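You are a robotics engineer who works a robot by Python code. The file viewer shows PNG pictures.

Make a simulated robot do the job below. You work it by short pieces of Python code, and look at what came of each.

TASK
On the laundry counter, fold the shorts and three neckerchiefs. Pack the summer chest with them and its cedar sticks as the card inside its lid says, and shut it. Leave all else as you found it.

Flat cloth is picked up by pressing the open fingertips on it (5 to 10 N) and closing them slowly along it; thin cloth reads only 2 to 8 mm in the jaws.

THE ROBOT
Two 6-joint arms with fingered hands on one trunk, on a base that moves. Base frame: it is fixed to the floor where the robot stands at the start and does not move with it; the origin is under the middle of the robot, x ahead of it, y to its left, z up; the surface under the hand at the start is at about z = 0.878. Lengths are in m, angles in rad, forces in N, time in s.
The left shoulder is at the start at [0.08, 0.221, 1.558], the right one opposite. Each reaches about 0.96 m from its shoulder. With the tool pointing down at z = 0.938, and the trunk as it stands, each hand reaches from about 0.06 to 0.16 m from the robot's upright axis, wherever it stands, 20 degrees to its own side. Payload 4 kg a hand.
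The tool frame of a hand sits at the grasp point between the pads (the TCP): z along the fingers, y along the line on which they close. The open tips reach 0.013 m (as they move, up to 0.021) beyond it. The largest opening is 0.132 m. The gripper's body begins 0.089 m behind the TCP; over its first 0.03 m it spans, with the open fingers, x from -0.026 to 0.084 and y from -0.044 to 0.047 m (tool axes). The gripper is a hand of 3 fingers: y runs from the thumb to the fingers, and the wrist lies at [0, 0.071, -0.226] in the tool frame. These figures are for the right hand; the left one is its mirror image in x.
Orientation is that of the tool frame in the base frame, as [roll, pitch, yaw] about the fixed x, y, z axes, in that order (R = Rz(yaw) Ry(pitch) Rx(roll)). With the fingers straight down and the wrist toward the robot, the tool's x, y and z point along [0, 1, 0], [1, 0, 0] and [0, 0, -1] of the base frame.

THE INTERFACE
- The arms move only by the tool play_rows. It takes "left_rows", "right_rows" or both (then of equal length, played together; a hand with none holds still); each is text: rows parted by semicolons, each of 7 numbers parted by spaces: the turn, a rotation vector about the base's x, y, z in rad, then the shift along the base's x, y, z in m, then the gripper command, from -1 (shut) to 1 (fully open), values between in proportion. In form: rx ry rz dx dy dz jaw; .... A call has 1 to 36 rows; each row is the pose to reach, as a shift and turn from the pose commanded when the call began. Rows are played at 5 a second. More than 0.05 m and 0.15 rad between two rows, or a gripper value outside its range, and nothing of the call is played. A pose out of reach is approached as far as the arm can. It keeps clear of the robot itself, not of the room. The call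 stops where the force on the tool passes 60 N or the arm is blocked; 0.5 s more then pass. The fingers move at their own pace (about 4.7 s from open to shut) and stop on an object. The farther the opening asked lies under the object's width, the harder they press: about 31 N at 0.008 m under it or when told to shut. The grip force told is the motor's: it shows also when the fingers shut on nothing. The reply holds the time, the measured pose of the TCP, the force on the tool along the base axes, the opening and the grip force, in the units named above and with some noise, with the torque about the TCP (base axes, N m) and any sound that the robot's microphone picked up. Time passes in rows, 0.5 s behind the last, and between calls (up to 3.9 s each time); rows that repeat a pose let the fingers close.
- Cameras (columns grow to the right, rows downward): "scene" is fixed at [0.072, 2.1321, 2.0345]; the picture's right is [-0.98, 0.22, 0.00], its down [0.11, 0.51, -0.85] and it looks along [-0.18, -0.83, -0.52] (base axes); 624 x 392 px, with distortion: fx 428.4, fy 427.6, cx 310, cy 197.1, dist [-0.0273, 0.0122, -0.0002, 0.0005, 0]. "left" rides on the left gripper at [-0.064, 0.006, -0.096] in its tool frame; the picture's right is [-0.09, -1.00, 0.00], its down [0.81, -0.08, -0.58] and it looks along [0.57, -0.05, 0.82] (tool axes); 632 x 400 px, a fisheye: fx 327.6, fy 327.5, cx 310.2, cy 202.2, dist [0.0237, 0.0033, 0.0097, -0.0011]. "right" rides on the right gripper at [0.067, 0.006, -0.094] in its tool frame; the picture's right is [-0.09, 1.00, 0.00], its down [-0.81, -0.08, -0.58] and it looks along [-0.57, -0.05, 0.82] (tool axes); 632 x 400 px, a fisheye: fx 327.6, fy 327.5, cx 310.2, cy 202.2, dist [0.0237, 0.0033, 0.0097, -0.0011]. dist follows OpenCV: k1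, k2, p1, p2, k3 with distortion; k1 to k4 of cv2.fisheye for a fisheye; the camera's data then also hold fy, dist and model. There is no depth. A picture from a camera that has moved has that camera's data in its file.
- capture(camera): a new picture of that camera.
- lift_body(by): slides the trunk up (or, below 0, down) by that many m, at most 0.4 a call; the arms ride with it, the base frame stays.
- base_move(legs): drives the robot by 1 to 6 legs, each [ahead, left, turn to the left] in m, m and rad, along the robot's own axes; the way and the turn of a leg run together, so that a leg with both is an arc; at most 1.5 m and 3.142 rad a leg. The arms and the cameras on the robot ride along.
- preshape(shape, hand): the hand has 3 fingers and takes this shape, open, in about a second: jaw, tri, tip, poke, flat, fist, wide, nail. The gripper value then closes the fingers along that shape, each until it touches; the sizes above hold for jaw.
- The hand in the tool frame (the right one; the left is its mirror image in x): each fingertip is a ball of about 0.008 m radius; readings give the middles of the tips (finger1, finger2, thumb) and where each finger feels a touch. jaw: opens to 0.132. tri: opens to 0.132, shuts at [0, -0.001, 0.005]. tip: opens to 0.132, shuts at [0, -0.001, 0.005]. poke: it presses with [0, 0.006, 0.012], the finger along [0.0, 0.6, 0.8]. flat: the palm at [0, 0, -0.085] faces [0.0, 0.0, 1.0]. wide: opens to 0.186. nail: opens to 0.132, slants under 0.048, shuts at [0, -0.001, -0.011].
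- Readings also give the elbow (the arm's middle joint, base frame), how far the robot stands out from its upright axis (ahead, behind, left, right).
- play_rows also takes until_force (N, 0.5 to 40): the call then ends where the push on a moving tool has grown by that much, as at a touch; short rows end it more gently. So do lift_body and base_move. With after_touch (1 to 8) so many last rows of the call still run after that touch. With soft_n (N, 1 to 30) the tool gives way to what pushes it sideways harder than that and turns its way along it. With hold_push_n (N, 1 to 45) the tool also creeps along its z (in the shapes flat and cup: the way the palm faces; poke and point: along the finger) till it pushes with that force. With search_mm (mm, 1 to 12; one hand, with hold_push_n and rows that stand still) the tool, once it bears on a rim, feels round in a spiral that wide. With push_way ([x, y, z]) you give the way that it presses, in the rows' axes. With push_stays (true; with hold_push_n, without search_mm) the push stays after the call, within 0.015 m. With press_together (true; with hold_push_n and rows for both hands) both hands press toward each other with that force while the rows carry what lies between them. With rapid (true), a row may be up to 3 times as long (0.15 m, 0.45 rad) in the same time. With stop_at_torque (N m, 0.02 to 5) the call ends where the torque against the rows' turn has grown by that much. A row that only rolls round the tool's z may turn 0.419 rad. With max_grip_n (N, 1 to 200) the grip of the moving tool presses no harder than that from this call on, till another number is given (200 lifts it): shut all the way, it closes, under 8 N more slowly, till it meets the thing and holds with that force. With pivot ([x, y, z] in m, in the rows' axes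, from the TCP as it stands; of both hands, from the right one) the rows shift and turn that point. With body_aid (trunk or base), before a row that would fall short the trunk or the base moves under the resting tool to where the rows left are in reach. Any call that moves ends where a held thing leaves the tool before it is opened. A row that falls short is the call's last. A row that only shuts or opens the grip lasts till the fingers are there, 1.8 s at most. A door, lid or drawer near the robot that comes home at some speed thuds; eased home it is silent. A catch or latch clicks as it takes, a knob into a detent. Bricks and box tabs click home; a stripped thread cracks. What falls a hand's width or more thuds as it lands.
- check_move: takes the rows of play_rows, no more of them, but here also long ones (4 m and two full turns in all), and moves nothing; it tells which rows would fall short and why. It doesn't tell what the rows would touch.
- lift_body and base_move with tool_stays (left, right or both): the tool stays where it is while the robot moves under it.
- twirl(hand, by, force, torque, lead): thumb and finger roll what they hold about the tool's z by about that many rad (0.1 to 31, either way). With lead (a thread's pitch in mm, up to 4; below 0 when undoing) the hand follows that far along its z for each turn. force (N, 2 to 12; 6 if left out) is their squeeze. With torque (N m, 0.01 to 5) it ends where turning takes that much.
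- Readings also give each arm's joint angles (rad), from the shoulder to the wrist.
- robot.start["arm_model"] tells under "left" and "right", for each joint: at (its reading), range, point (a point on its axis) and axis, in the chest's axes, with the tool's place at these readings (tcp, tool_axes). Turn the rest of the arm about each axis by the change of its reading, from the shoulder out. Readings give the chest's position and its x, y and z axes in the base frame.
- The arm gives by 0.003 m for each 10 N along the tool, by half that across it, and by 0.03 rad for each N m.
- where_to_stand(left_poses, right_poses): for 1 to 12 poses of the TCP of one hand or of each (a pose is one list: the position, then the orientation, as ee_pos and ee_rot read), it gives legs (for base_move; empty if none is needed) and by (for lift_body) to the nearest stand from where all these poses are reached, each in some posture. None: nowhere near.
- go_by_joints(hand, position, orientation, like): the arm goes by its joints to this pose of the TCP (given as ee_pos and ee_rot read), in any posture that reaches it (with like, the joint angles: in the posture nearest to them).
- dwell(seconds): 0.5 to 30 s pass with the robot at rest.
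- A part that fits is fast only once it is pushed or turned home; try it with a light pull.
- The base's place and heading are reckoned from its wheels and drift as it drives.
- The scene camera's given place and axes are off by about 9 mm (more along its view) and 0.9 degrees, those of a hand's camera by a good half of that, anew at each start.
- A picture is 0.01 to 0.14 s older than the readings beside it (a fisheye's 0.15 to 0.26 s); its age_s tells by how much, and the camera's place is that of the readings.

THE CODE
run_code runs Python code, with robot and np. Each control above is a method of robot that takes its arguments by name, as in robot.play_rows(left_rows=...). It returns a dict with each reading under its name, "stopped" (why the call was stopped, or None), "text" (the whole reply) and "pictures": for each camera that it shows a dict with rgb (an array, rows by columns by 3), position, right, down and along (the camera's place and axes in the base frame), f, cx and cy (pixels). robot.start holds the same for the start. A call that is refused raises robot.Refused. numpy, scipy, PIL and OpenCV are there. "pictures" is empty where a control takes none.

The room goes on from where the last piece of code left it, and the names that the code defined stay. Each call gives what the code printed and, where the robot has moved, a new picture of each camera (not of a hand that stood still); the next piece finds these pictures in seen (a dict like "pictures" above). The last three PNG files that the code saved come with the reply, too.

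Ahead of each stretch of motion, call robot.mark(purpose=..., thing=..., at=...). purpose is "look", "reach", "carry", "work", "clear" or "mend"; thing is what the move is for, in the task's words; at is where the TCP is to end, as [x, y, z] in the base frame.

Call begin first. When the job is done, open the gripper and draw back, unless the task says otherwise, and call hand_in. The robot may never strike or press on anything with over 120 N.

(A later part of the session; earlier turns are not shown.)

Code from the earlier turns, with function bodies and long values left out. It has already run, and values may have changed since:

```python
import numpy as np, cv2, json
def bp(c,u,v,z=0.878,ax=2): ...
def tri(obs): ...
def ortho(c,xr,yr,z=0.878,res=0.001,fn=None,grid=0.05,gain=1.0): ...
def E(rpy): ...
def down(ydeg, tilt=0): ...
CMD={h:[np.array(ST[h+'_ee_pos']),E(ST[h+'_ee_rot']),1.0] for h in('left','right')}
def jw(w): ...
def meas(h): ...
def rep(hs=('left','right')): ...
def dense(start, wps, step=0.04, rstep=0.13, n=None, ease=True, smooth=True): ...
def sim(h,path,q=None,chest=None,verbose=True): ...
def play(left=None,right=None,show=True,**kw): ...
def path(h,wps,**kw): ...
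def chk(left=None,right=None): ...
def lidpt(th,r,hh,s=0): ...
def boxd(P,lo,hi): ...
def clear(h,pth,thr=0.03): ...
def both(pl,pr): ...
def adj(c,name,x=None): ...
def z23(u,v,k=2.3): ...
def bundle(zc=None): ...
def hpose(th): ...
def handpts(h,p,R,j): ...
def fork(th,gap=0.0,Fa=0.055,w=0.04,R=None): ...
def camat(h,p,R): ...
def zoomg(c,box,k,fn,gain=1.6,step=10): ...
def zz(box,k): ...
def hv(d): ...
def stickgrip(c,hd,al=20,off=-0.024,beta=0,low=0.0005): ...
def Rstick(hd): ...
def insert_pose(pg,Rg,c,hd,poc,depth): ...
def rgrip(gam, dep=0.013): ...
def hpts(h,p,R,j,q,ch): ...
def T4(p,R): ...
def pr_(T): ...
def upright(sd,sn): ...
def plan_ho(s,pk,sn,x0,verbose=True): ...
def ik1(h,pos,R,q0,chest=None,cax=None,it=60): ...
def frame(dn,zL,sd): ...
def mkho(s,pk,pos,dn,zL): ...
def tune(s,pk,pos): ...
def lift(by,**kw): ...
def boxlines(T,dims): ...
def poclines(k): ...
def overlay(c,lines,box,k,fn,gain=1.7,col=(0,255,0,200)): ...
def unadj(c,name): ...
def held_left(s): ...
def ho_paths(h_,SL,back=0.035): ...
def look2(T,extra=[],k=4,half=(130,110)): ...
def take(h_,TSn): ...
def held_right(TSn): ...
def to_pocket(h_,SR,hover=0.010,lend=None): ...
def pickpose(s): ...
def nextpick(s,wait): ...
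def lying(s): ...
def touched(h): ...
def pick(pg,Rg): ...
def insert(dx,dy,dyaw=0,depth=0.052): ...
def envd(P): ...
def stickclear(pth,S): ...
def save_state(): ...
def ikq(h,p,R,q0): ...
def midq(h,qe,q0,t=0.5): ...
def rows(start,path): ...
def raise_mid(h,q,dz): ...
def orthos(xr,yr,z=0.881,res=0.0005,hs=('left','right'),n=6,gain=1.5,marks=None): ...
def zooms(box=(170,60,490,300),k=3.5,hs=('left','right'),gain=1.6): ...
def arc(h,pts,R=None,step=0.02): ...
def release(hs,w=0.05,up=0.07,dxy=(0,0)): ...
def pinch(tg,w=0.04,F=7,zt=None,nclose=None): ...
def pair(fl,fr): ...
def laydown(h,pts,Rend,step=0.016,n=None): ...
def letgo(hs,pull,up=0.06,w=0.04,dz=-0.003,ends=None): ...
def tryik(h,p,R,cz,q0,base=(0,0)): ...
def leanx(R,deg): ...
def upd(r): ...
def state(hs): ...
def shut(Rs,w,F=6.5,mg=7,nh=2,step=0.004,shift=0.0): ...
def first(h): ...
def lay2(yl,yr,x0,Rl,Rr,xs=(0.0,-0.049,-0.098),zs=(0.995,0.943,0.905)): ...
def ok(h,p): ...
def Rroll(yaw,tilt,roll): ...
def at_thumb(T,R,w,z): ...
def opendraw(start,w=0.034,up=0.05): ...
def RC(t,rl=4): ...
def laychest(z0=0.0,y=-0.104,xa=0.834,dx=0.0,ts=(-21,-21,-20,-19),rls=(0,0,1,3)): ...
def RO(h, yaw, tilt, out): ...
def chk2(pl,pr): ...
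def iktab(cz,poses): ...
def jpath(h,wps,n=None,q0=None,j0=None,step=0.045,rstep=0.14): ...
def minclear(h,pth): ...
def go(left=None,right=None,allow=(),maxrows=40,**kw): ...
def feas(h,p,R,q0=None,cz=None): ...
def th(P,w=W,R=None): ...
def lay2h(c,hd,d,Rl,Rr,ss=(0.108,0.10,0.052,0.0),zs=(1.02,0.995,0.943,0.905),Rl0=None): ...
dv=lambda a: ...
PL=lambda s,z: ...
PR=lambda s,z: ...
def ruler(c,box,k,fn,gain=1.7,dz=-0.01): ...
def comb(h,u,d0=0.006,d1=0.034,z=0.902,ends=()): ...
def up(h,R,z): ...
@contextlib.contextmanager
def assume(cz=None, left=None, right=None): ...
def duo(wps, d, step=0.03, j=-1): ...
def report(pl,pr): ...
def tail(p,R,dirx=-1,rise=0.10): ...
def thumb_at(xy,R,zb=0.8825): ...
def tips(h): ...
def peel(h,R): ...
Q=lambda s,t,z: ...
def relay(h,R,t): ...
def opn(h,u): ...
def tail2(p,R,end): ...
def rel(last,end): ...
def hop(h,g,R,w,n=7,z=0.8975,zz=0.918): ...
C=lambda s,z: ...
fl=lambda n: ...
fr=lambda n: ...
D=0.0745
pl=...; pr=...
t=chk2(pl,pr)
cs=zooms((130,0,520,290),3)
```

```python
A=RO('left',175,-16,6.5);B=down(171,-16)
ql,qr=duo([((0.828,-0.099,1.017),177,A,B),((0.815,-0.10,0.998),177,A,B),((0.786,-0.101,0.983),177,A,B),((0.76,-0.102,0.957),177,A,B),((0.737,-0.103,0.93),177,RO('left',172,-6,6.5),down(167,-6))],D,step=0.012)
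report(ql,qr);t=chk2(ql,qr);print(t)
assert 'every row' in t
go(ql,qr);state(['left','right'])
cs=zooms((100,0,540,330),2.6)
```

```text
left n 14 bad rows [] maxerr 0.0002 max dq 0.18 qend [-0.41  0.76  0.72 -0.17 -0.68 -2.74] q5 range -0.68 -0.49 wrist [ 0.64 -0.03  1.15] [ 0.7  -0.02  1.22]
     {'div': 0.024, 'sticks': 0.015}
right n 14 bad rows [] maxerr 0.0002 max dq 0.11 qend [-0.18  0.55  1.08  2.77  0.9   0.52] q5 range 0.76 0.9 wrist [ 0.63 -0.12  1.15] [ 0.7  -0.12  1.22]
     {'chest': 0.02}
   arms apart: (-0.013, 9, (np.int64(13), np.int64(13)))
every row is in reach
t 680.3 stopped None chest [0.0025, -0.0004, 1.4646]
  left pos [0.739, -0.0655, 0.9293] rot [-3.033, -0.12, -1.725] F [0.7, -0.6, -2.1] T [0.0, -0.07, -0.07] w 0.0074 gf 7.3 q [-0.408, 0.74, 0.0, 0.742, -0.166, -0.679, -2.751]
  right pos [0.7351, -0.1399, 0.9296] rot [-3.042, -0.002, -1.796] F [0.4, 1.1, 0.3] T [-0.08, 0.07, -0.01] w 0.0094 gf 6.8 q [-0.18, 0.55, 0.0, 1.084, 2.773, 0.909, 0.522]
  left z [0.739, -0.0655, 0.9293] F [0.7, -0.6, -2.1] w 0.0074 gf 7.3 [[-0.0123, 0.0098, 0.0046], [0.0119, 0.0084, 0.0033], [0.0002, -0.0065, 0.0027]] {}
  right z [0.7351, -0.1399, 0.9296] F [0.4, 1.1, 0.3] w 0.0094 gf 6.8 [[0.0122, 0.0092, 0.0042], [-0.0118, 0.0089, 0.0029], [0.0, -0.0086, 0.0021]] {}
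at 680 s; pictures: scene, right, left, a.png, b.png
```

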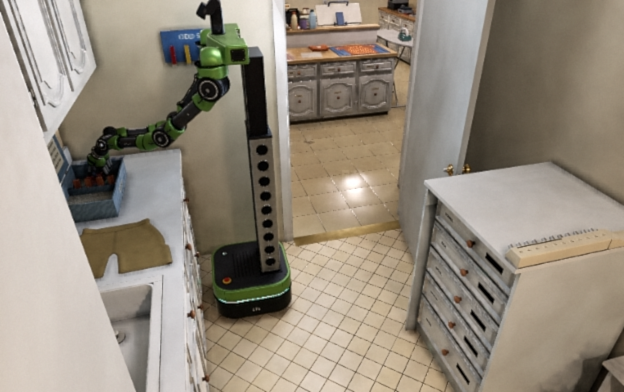

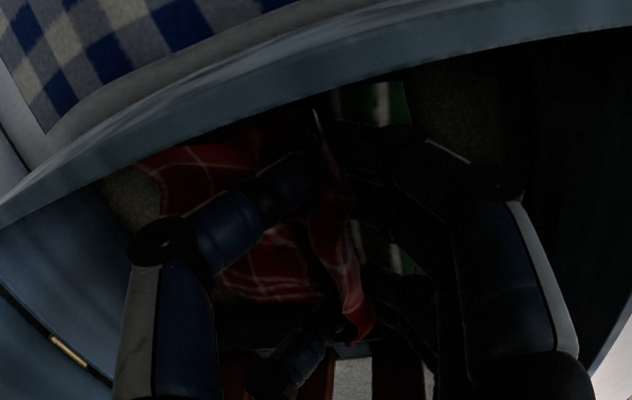

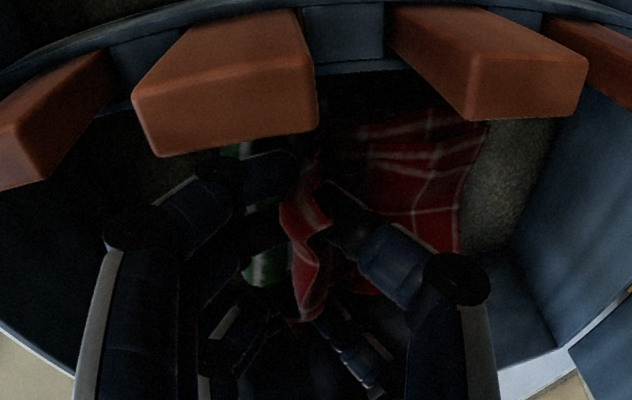

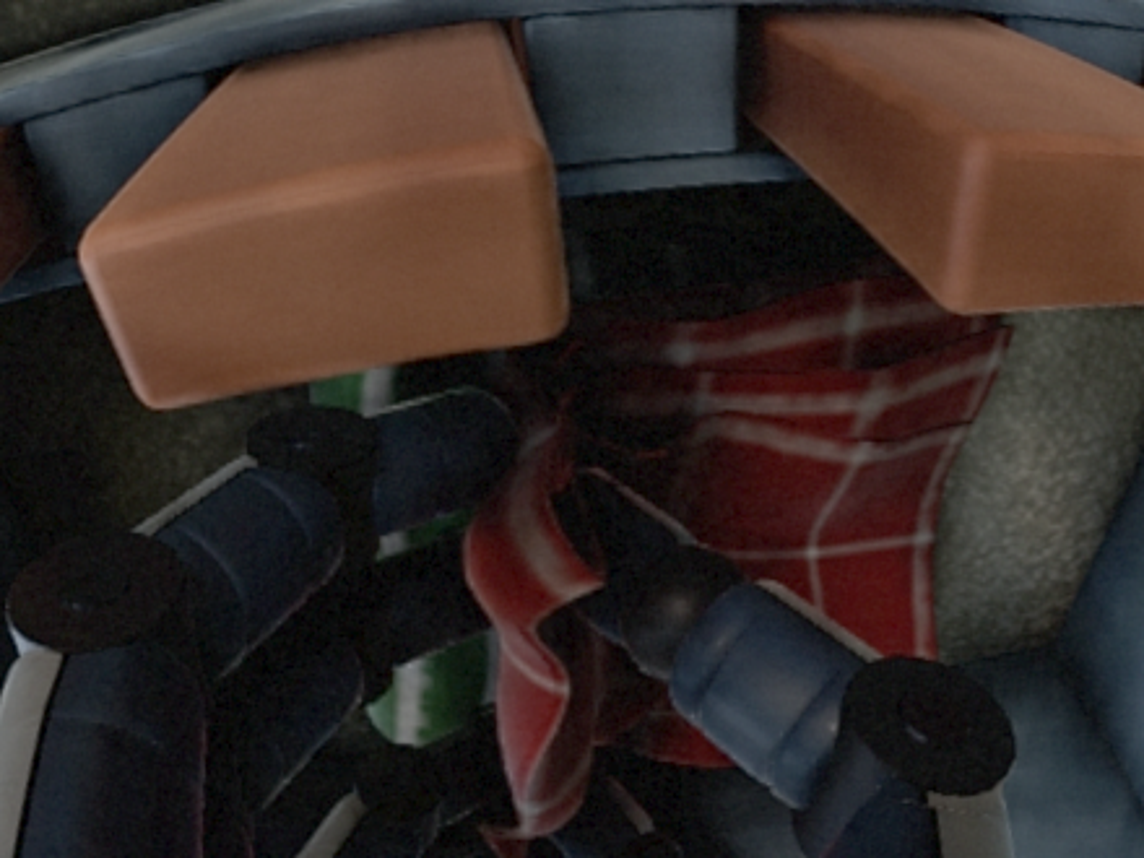

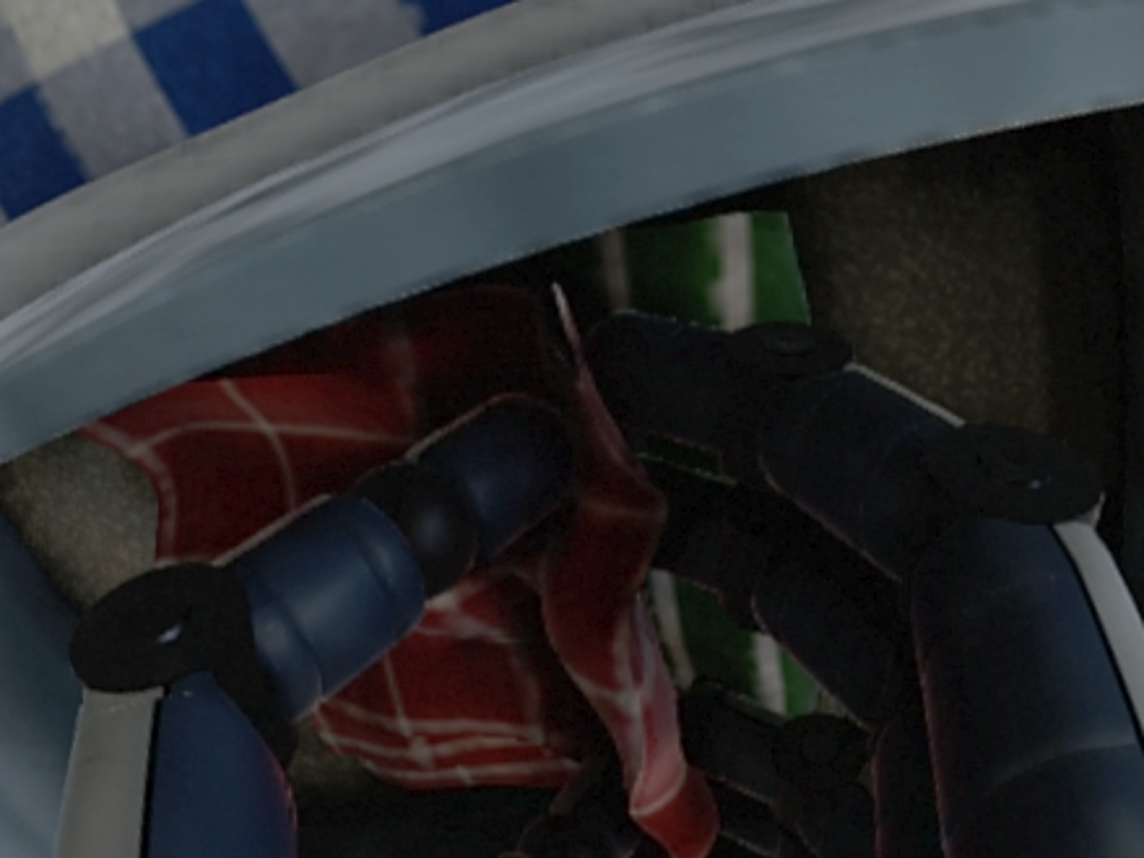

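```python
robot.mark(purpose='clear',thing='red neckerchief',at=[0.71,-0.065,1.055])
pl=tail(CMD['left'][0]-[0,0,0.002],CMD['left'][1],rise=0.125);pr=tail(CMD['right'][0]-[0,0,0.002],CMD['right'][1],rise=0.125)
report(pl,pr);t=chk2(pl,pr);print(t)
assert 'every row' in t
go(pl,pr)
cs=zooms((100,0,540,330),2.6)
```

```text
left n 11 bad rows [] maxerr 0.0002 max dq 0.07 qend [-0.43  0.66  1.25 -0.14 -1.11 -2.81] q5 range -1.11 -0.68 wrist [ 0.62 -0.03  1.14] [ 0.65 -0.03  1.27]
     {'chest': 0.015, 'div': 0.02, 'sticks': 0.012}
right n 11 bad rows [] maxerr 0.0002 max dq 0.07 qend [-0.19  0.52  1.5   2.83  1.27  0.39] q5 range 0.9 1.27 wrist [ 0.61 -0.12  1.15] [ 0.64 -0.12  1.27]
     {'chest': 0.007}
   arms apart: (-0.012, 10, (np.int64(13), np.int64(13)))
every row is in reach
t 683.0 stopped None chest [0.0024, -0.0003, 1.4646]
  left pos [0.7103, -0.0649, 1.0522] rot [-3.033, -0.12, -1.725] F [0.2, 0.4, -3.3] T [-0.11, -0.18, -0.09] w 0.0322 gf 0.1 q [-0.428, 0.649, 0.0, 1.265, -0.131, -1.108, -2.808]
  right pos [0.7059, -0.1399, 1.0521] rot [-3.042, -0.002, -1.798] F [0.4, 0.6, 0.0] T [-0.11, 0.08, -0.03] w 0.0331 gf 0.1 q [-0.19, 0.517, 0.0, 1.499, 2.833, 1.276, 0.391]
at 683 s; pictures: scene, right, left, a.png, b.png
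```

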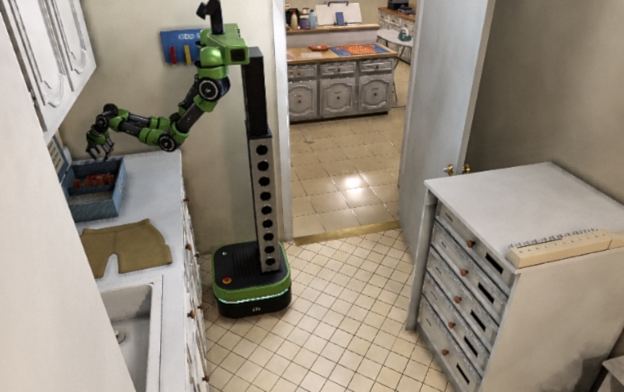

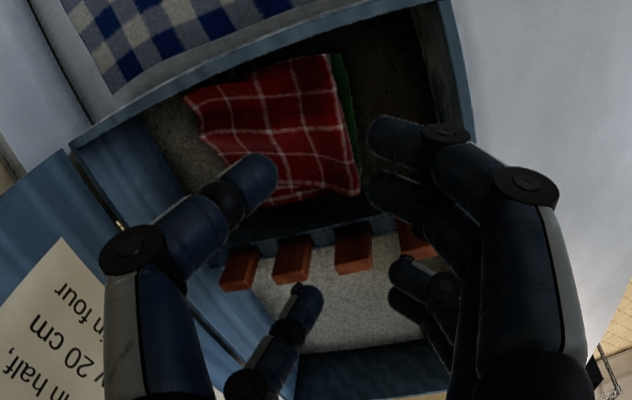

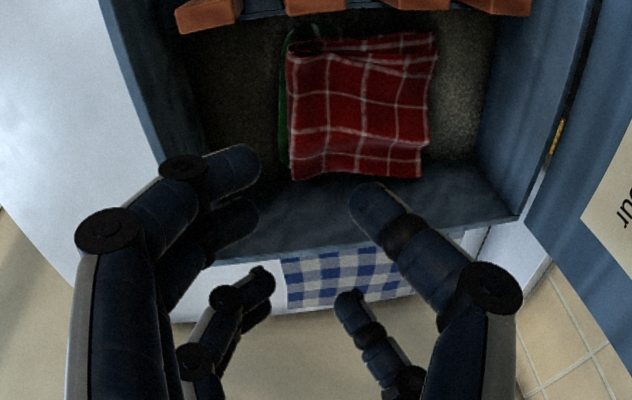

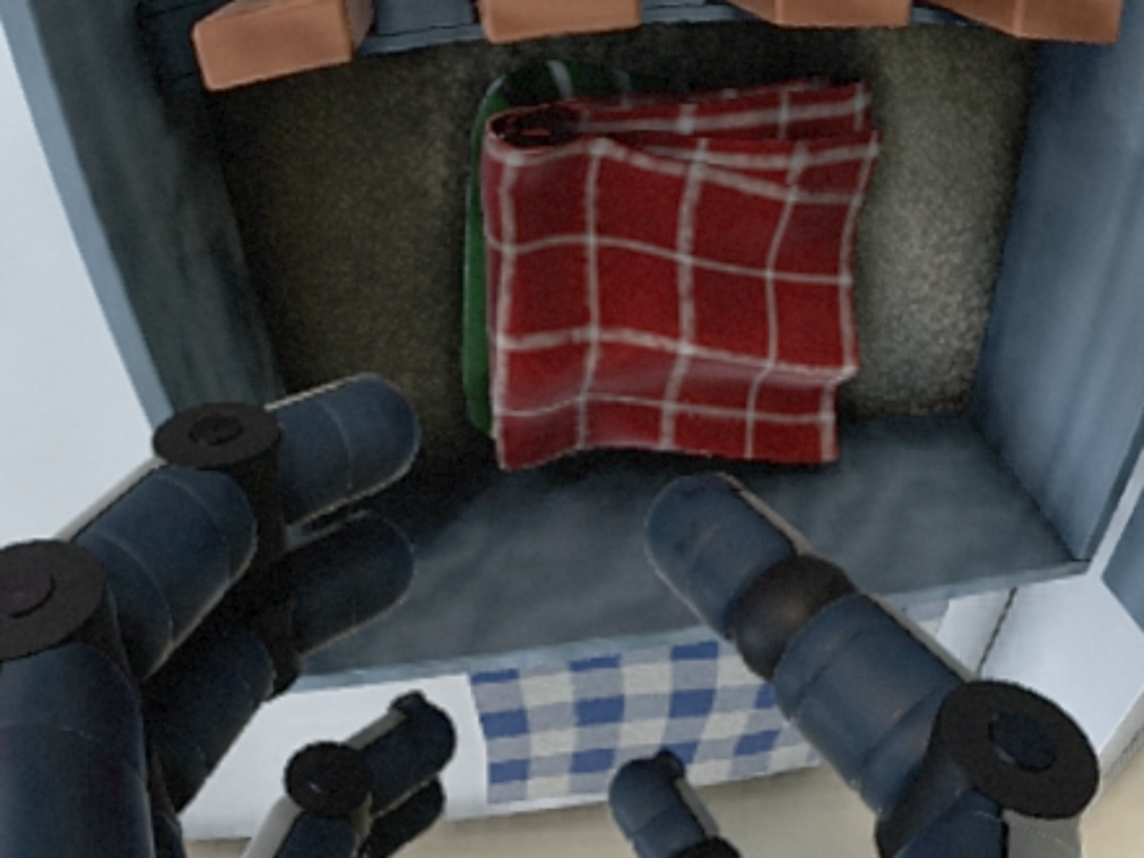

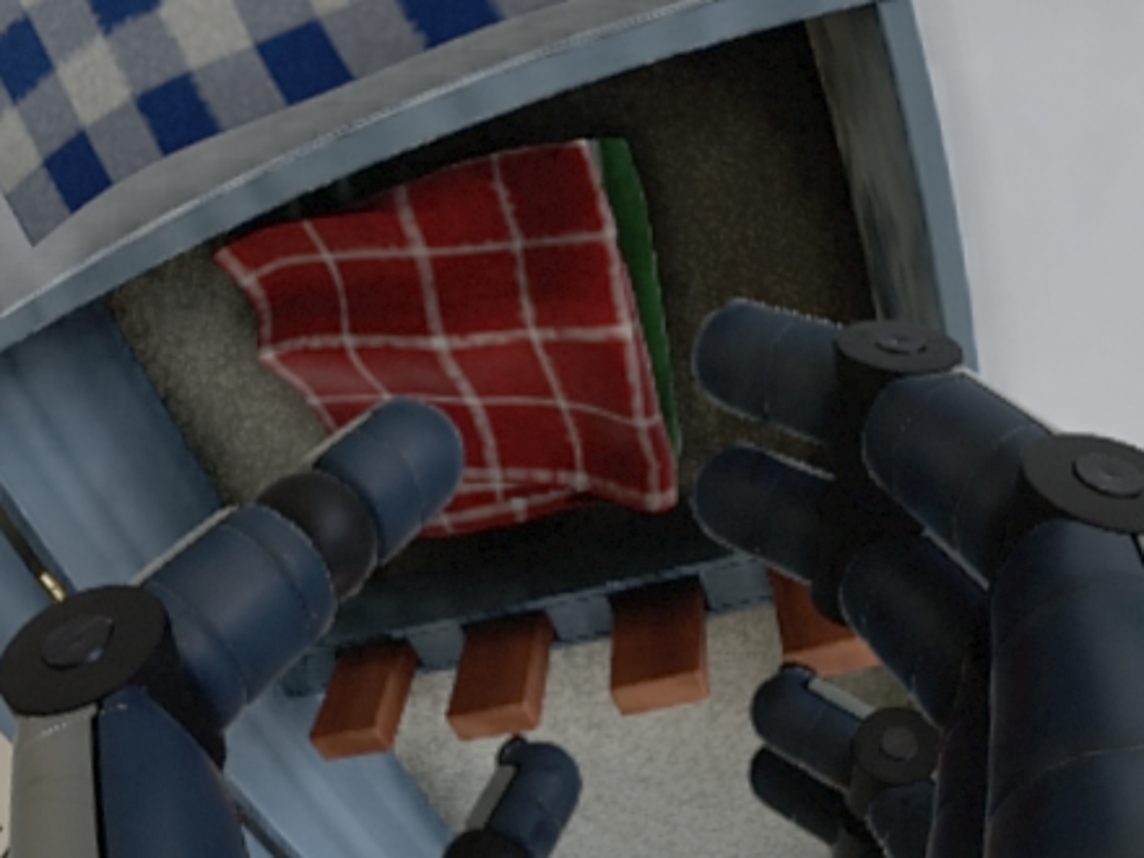

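```python
L,Rr=cs['left'],cs['right']
f=lambda a,b:np.round(tri([(L,100+a[0]/2.6,a[1]/2.6),(Rr,100+b[0]/2.6,b[1]/2.6)])[0],3)
print(f((510,160),(655,495)),f((835,460),(217,257)),f((502,468),(582,142)),f((683,347),(438,343)),f((590,335),(532,337)),f((853,372),(263,355)),f((507,342),(628,332)),f((686,258),(455,400)))
im=ortho(Rr,(0.6,1.0),(-0.5,-0.1),z=0.881,res=0.0005,gain=1.7);im.save('a.png')
im=ortho(L,(0.6,1.0),(-0.5,-0.1),z=0.881,res=0.0005,gain=1.7);im.save('b.png')
```

```text
[ 0.716 -0.052  0.93 ] [ 0.823 -0.165  0.924] [ 0.707 -0.16   0.917] [ 0.766 -0.116  0.923] [ 0.738 -0.11   0.922] [ 0.824 -0.13   0.922] [ 0.711 -0.106  0.928] [ 0.77  -0.092  0.912]
at 683 s; pictures: a.png, b.png
```

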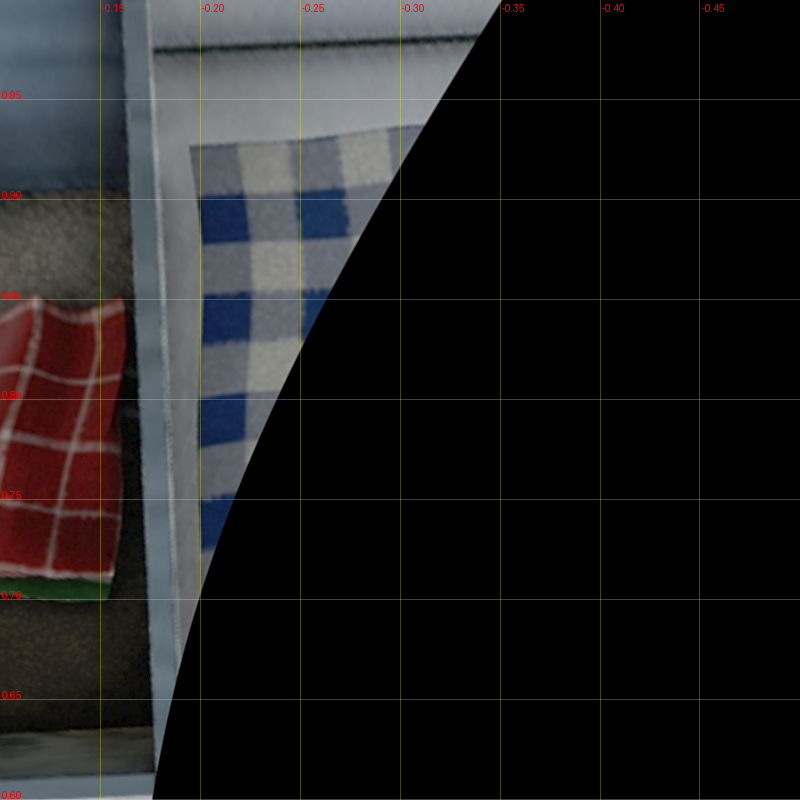

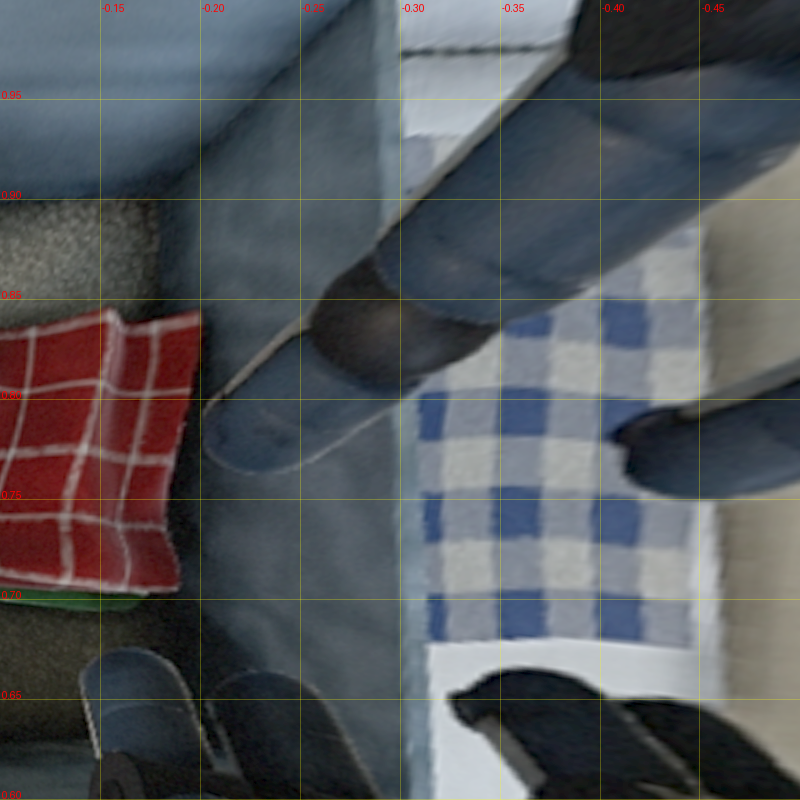

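```python
for cz in (1.4646,1.52,1.56):
    print('trunk',cz)
    with assume(cz):
        for yaw,out,p in [(120,0,(0.745,-0.31)),(120,8,(0.745,-0.31)),(120,14,(0.745,-0.31)),(110,10,(0.735,-0.32)),(120,0,(0.43,-0.32)),(114,0,(0.42,-0.04)),(110,0,(0.42,-0.33))]:
            print(yaw,out,p,feas('right',(*p,0.893),RO('right',yaw,0.5,out),q0=[-0.3,0.4,0,1.0,2.6,1.2,1.2]))
```

```text
trunk 1.4646
120 0 (0.745, -0.31) [0.05, 0.9, 0.36, 2.44, 0.97, 1.32]
120 8 (0.745, -0.31) [0.07, 0.7, 0.73, 2.55, 0.99, 1.24]
120 14 (0.745, -0.31) [0.1, 0.62, 0.86, 2.61, 0.95, 1.24]
110 10 (0.735, -0.32) [0.08, 0.66, 0.8, 2.51, 1.08, 1.4]
120 0 (0.43, -0.32) [0.12, -0.17, 1.94, 2.59, 1.35, 0.93]
114 0 (0.42, -0.04) [-0.66, 0.04, 1.72, 2.44, 1.88, 1.63]
110 0 (0.42, -0.33) [0.14, -0.16, 1.94, 2.54, 1.43, 1.06]
trunk 1.52
120 0 (0.745, -0.31) None
120 8 (0.745, -0.31) None
120 14 (0.745, -0.31) [0.1, 0.72, 0.51, 2.49, 0.74, 1.42]
110 10 (0.735, -0.32) [0.08, 0.82, 0.32, 2.37, 0.84, 1.65]
120 0 (0.43, -0.32) [0.12, -0.17, 1.78, 2.57, 1.21, 1.02]
114 0 (0.42, -0.04) [-0.66, 0.04, 1.56, 2.46, 1.75, 1.74]
110 0 (0.42, -0.33) [0.14, -0.16, 1.78, 2.52, 1.3, 1.16]
trunk 1.56
120 0 (0.745, -0.31) None
120 8 (0.745, -0.31) None
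120 14 (0.745, -0.31) None
110 10 (0.735, -0.32) None
120 0 (0.43, -0.32) [0.12, -0.15, 1.65, 2.54, 1.11, 1.09]
114 0 (0.42, -0.04) [-0.66, 0.06, 1.43, 2.47, 1.66, 1.81]
110 0 (0.42, -0.33) [0.14, -0.15, 1.65, 2.5, 1.21, 1.23]
at 683 s; pictures: none, as the robot has not moved
```

```python
gB=np.array([0.748,-0.312,0.897]);RB=RO('right',120,0.5,4)
fl=lambda n:path('left',[(np.array([0.62,0.06,1.06]),RO('left',180,-2,3),jw(0.04)),(np.array([0.50,0.18,1.03]),down(186,1.5),jw(0.04))],n=n)
fr=lambda n:path('right',[(np.array([0.725,-0.25,1.045]),RO('right',140,-3,3),jw(0.08)),(np.r_[gB[:2],0.98],RB,jw(0.12)),(np.r_[gB[:2],0.93],RB,1)],n=n,step=0.03)
pl,pr=pair(fl,fr);report(pl,pr);print(chk2(pl,pr))
with assume(None,pl,pr):
    pa=path('right',[(gB,RB,1)],step=0.018)
    report(None,pa)
    with assume(None,None,pa):
        z=0.897
        pb=path('right',[((0.62,-0.318,z),RO('right',120,0.5,2),1),((0.46,-0.32,z),down(119,0.5),1),((0.425,-0.28,z),down(118,0.5),1),((0.418,-0.04,z),down(114,0.5),1)],step=0.02)
        report(None,pb);both([tuple(CMD['left'])],pb)
```

```text
left n 10 bad rows [] maxerr 0.0000 max dq 0.13 qend [-0.13  0.05  2.13 -0.15 -1.53 -2.95] q5 range -1.53 -1.16 wrist [ 0.44 -0.01  1.26] [0.61 0.17 1.28]
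     {}
right n 10 bad rows [] maxerr 0.0000 max dq 0.14 qend [0.06 0.74 0.77 2.55 1.11 1.17] q5 range 1.11 1.34 wrist [ 0.62 -0.26  1.16] [ 0.7  -0.13  1.27]
     {}
   arms apart: (0.013, 0, (np.int64(13), np.int64(13)))
every row is in reach
right n 3 bad rows [] maxerr 0.0000 max dq 0.09 qend [0.06 0.79 0.58 2.51 1.   1.26] q5 range 1.0 1.09 wrist [ 0.7  -0.26  1.12] [ 0.7  -0.26  1.15]
     {'counter': 0.006}
right n 31 bad rows [] maxerr 0.0001 max dq 0.16 qend [-0.67  0.04  1.74  2.44  1.89  1.63] q5 range 1.04 1.89 wrist [ 0.39 -0.26  1.12] [0.69 0.02 1.12]
     {'counter': 0.006}
   arms apart: (0.09, 30, (np.int64(17), np.int64(13)))
at 683 s; pictures: scene
```

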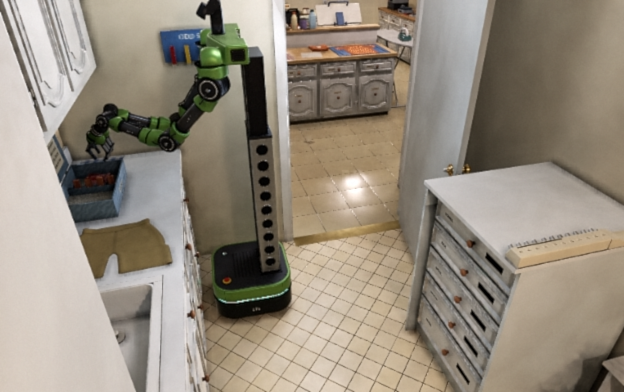

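```python
robot.mark(purpose='reach',thing='blue neckerchief',at=gB.tolist())
go(pl,pr)
cs=orthos((0.6,1.0),(-0.52,-0.12),z=0.881,res=0.0005,hs=('right',),gain=1.6,marks=[(gB+RB@np.array(t))[:2] for t in ([0.012,0.074,0],[-0.012,0.074,0],[0,-0.075,0])])
```

```text
t 685.6 stopped None chest [0.0021, -0.0002, 1.4646]
  left pos [0.5002, 0.181, 1.029] rot [3.119, -0.004, -1.471] F [0.4, -1.5, -2.8] T [0.27, -0.09, 0.0] w 0.0386 gf 0.1 q [-0.129, 0.044, 0.0, 2.138, -0.14, -1.518, -2.953]
  right pos [0.7476, -0.3121, 0.929] rot [3.135, 0.068, -2.617] F [0.2, 0.6, 0.6] T [-0.1, 0.06, -0.01] w 0.1313 gf 0.0 q [0.063, 0.737, 0.0, 0.778, 2.55, 1.115, 1.164]
at 686 s; pictures: scene, right, left, a.png
```

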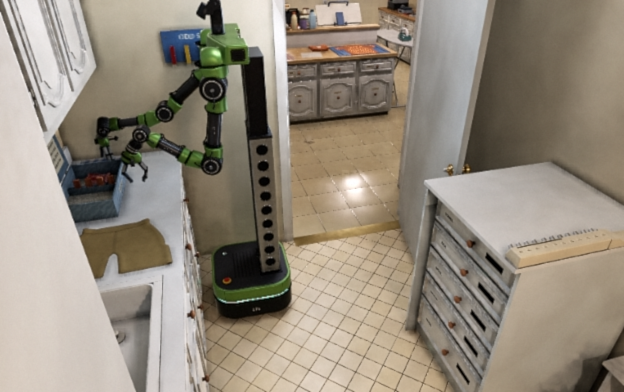

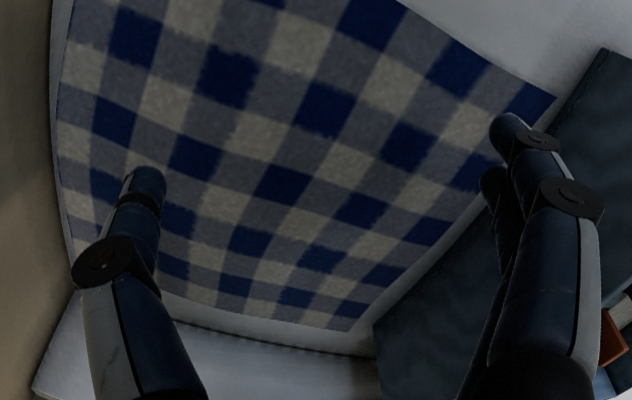

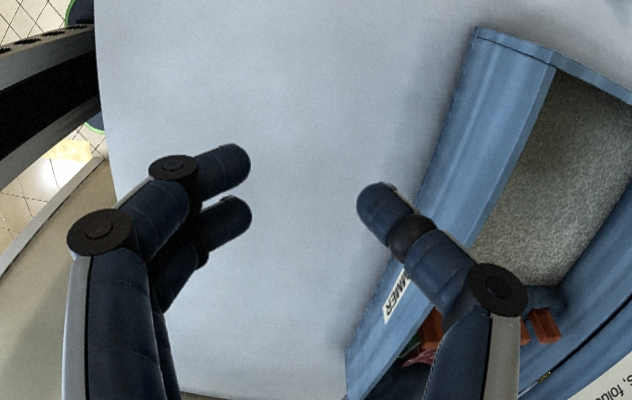

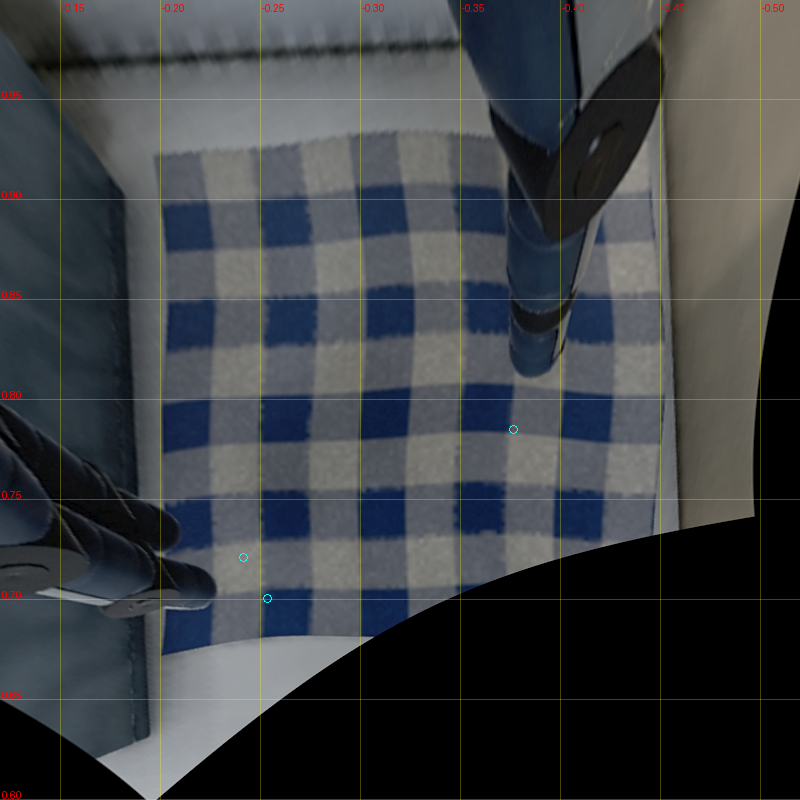

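```python
robot.mark(purpose='carry',thing='blue neckerchief',at=[0.424,-0.037,0.893])
gB=np.array([0.75,-0.312,0.8935])
pa=path('right',[(gB,RB,1)],step=0.018)
go(right=pa)
z=0.8935
pb=[(gB,RB,1)]*2+path('right',[((0.62,-0.316,z),RO('right',120,0.5,2),1),((0.445,-0.318,z),down(119,0.5),1)],step=0.02)
go(right=pb,hold_push_n=3)
state(['right'])
cs=orthos((0.3,0.72),(-0.52,-0.08),z=0.881,res=0.0005,gain=1.6)
```

```text
t 686.7 stopped None chest [0.0022, -0.0001, 1.4646]
  right pos [0.7494, -0.3115, 0.8928] rot [3.133, 0.068, -2.617] F [0.7, 0.1, 0.8] T [-0.02, 0.13, 0.02] w 0.1316 gf 0.0 q [0.063, 0.801, 0.0, 0.552, 2.496, 0.983, 1.274]
t 690.9 stopped None chest [0.0009, 0.0, 1.4646]
  right pos [0.4457, -0.3172, 0.8914] rot [3.135, 0.002, -2.637] F [1.1, 0.3, 2.8] T [-0.11, 0.03, 0.03] w 0.1318 gf 0.0 q [0.11, -0.127, 0.0, 1.895, 2.581, 1.36, 0.962]
  right z [0.4457, -0.3172, 0.8914] F [1.1, 0.3, 2.8] w 0.1318 gf 0.0 [[0.0128, 0.0737, 0.0057], [-0.0123, 0.0737, 0.004], [0.0003, -0.0752, 0.0042]] {}
at 691 s; pictures: scene, right, a.png, b.png
```

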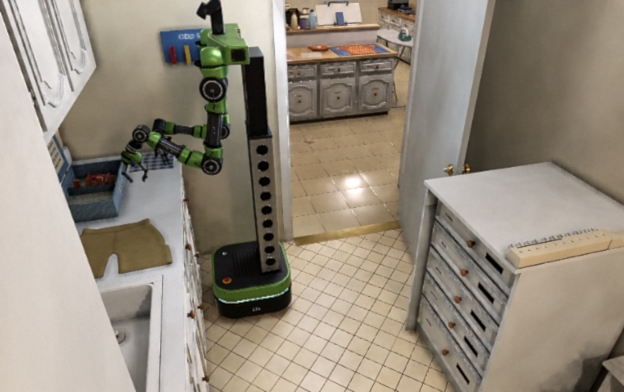

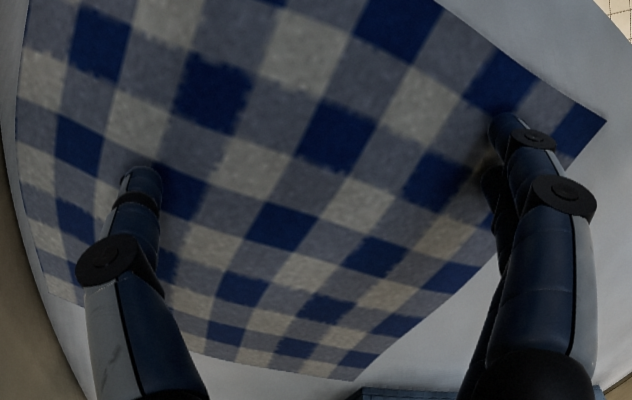

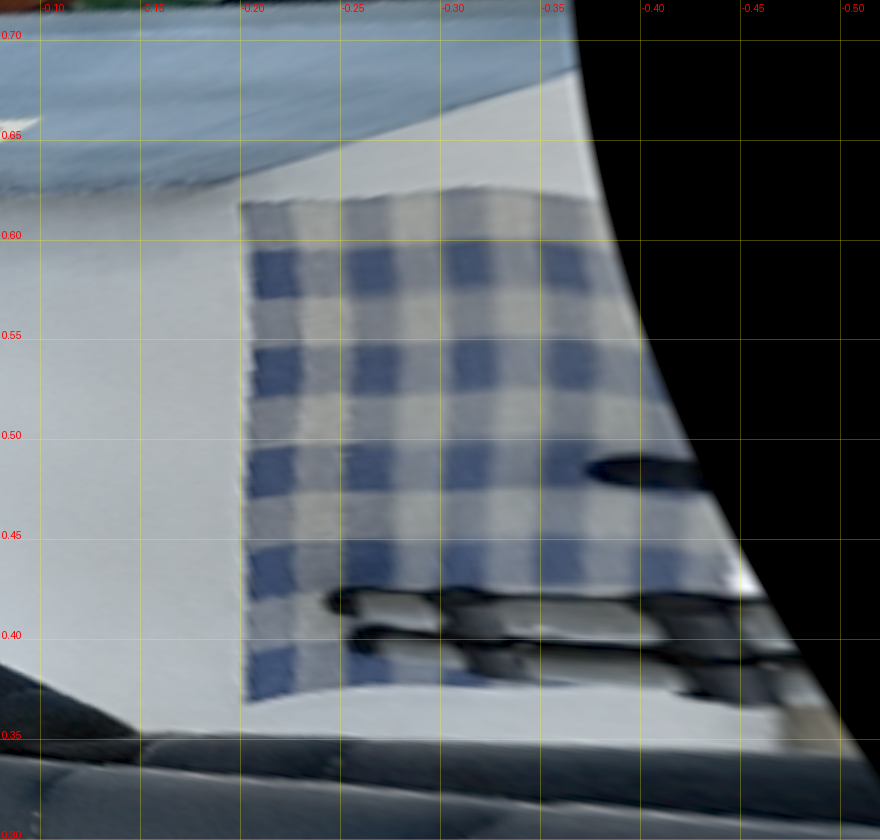

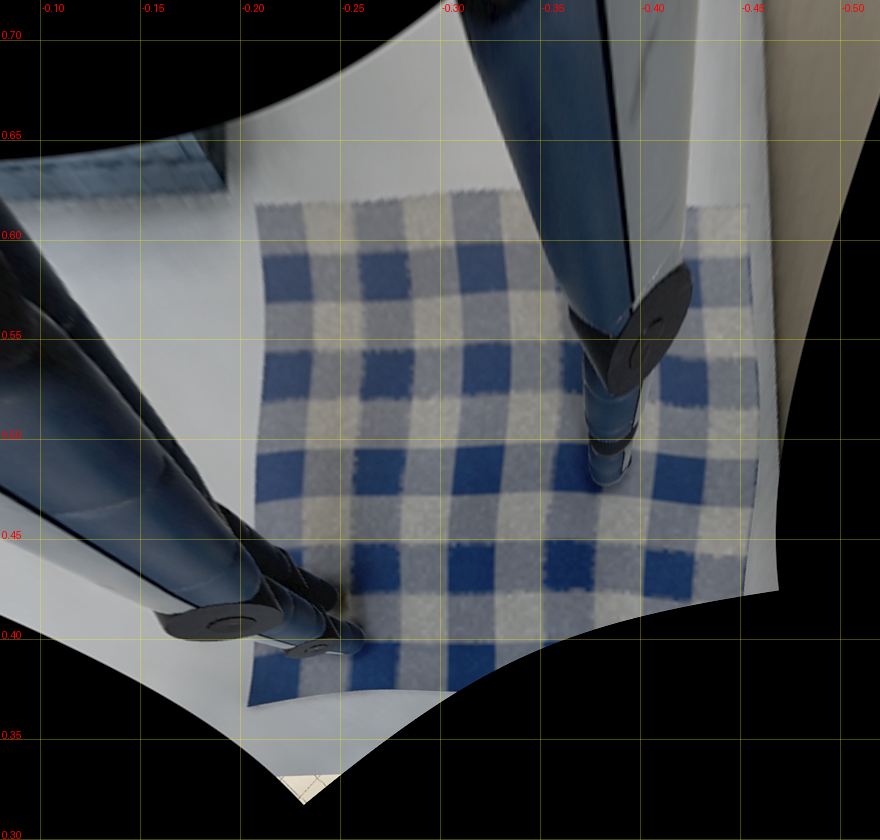

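```python
z=CMD['right'][0][2]
pb=path('right',[((0.428,-0.295,z),down(119,0.5),1),((0.424,-0.2,z),down(117,0.5),1),((0.425,-0.038,z),down(114,0.5),1)],step=0.018)
report(None,pb)
go(right=pb,hold_push_n=3)
state(['right'])
cs=orthos((0.3,0.66),(-0.25,0.15),z=0.881,res=0.0005,gain=1.6)
```

```text
right n 17 bad rows [] maxerr 0.0002 max dq 0.06 qend [-0.66  0.06  1.7   2.44  1.87  1.63] q5 range 1.37 1.87 wrist [ 0.39 -0.25  1.12] [0.4  0.02 1.12]
     {'counter': 0.001}
t 694.9 stopped None chest [0.0012, 0.0001, 1.4646]
  right pos [0.424, -0.038, 0.8914] rot [3.131, -0.005, -2.723] F [0.1, -0.6, 1.7] T [-0.1, -0.1, 0.02] w 0.1311 gf 0.0 q [-0.66, 0.052, 0.0, 1.705, 2.442, 1.869, 1.634]
  right z [0.424, -0.038, 0.8914] F [0.1, -0.6, 1.7] w 0.1311 gf 0.0 [[0.0127, 0.0744, 0.0052], [-0.0123, 0.0737, 0.004], [0.0003, -0.0752, 0.0042]] {}
at 695 s; pictures: scene, right, a.png, b.png
```

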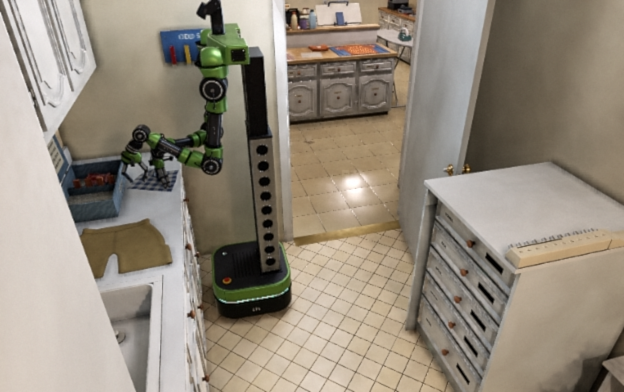

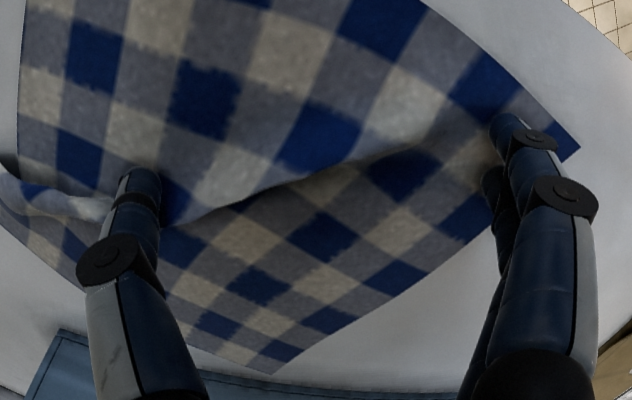

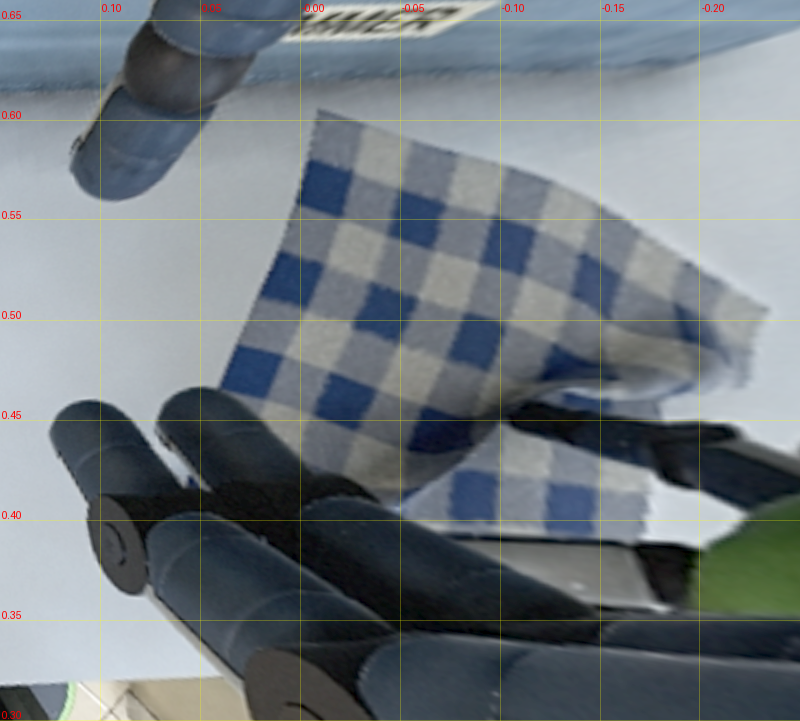

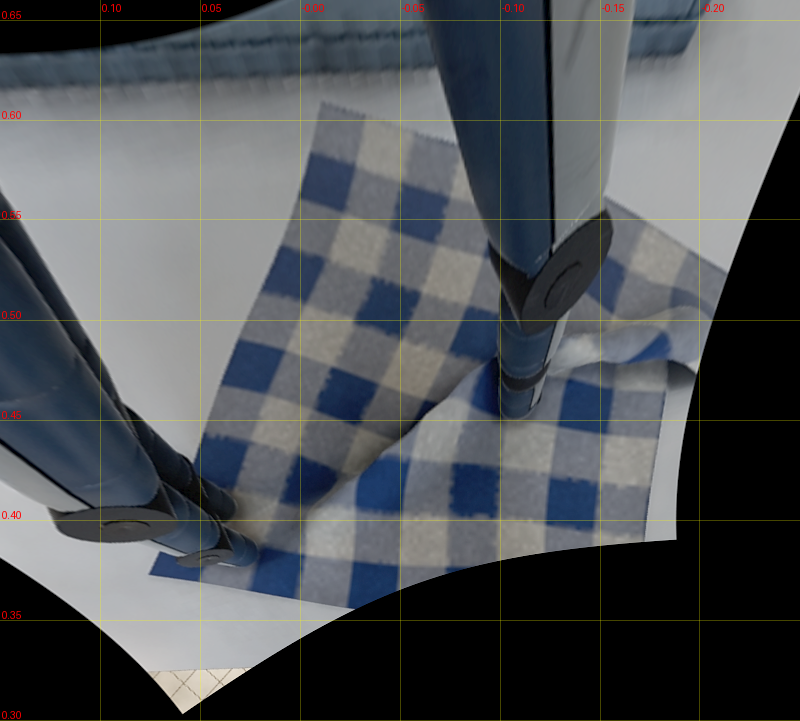

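```python
robot.mark(purpose='mend',thing='blue neckerchief',at=[0.425,-0.08,0.893])
z=CMD['right'][0][2]
pb=path('right',[((0.422,-0.082,z),down(111,0.5),1)],step=0.009)
report(None,pb)
go(right=pb,hold_push_n=3)
cs=orthos((0.28,0.66),(-0.28,0.12),z=0.881,res=0.0005,gain=1.6)
```

```text
right n 6 bad rows [] maxerr 0.0001 max dq 0.02 qend [-0.57 -0.01  1.77  2.44  1.85  1.6 ] q5 range 1.85 1.87 wrist [ 0.4  -0.02  1.12] [0.4  0.02 1.12]
     {'counter': 0.001}
t 696.6 stopped None chest [0.001, 0.0003, 1.4646]
  right pos [0.4219, -0.0811, 0.8912] rot [3.135, 0.004, -2.768] F [0.3, 1.8, 3.1] T [-0.28, -0.02, 0.01] w 0.1318 gf 0.0 q [-0.574, -0.016, 0.0, 1.778, 2.435, 1.843, 1.602]
at 697 s; pictures: scene, right, a.png, b.png
```

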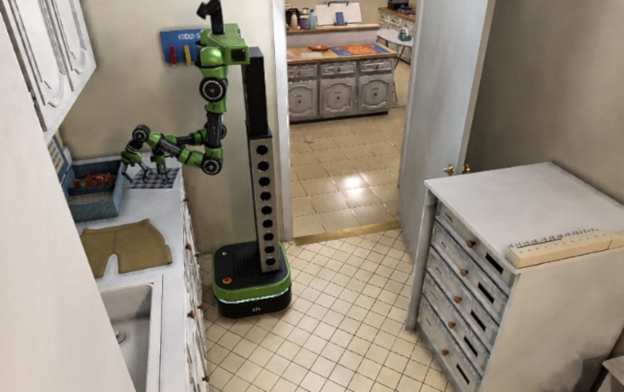

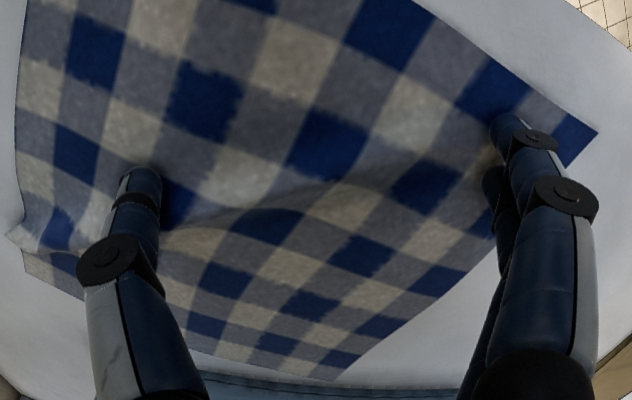

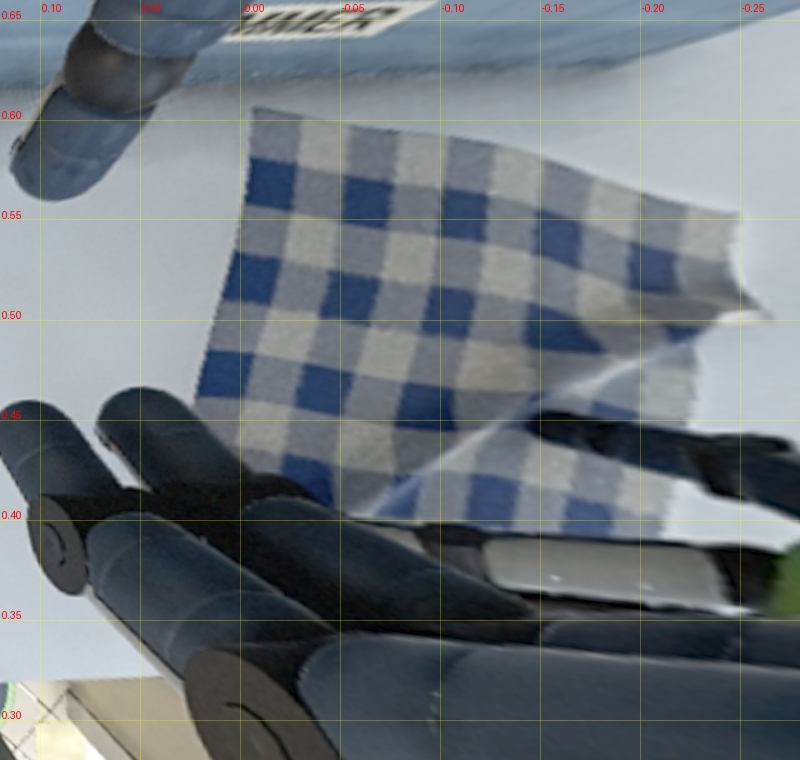

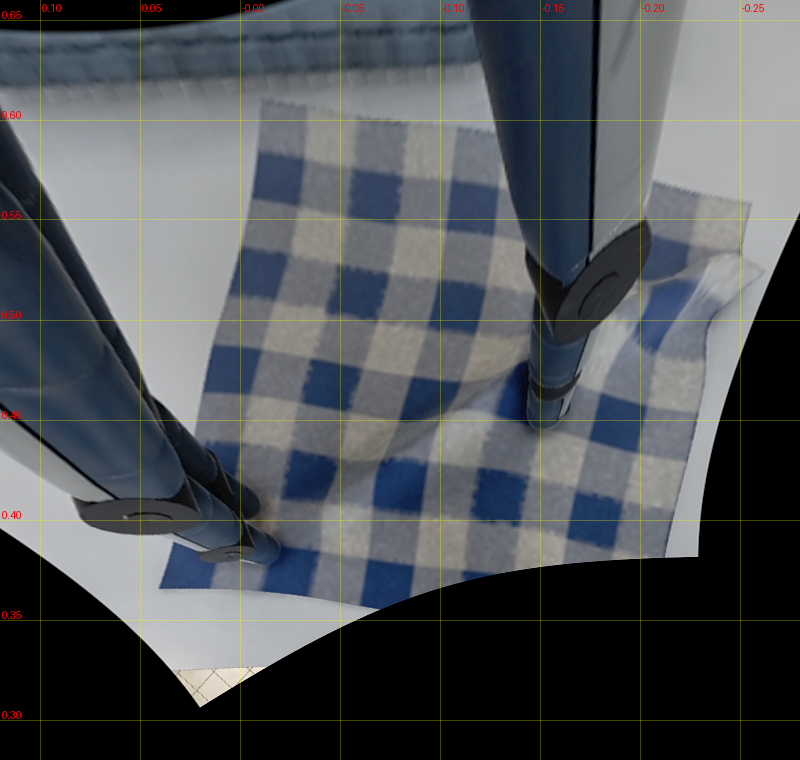

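```python
z=CMD['right'][0][2]
pb=path('right',[((0.418,-0.095,z),down(106,0.5),1)],step=0.005,rstep=0.03)
report(None,pb)
go(right=pb,hold_push_n=3)
cs=orthos((0.28,0.66),(-0.28,0.12),z=0.881,res=0.0005,gain=1.6)
```

```text
right n 5 bad rows [] maxerr 0.0000 max dq 0.01 qend [-0.54 -0.02  1.79  2.44  1.89  1.65] q5 range 1.85 1.89 wrist [ 0.4  -0.03  1.12] [ 0.4  -0.02  1.12]
     {'counter': 0.001}
t 698.0 stopped None chest [0.001, 0.0003, 1.4646]
  right pos [0.4186, -0.0951, 0.891] rot [3.135, 0.0, -2.859] F [0.4, 1.6, 3.1] T [-0.27, -0.04, 0.05] w 0.1313 gf 0.2 q [-0.543, -0.024, 0.0, 1.789, 2.436, 1.883, 1.646]
at 698 s; pictures: scene, right, a.png, b.png
```

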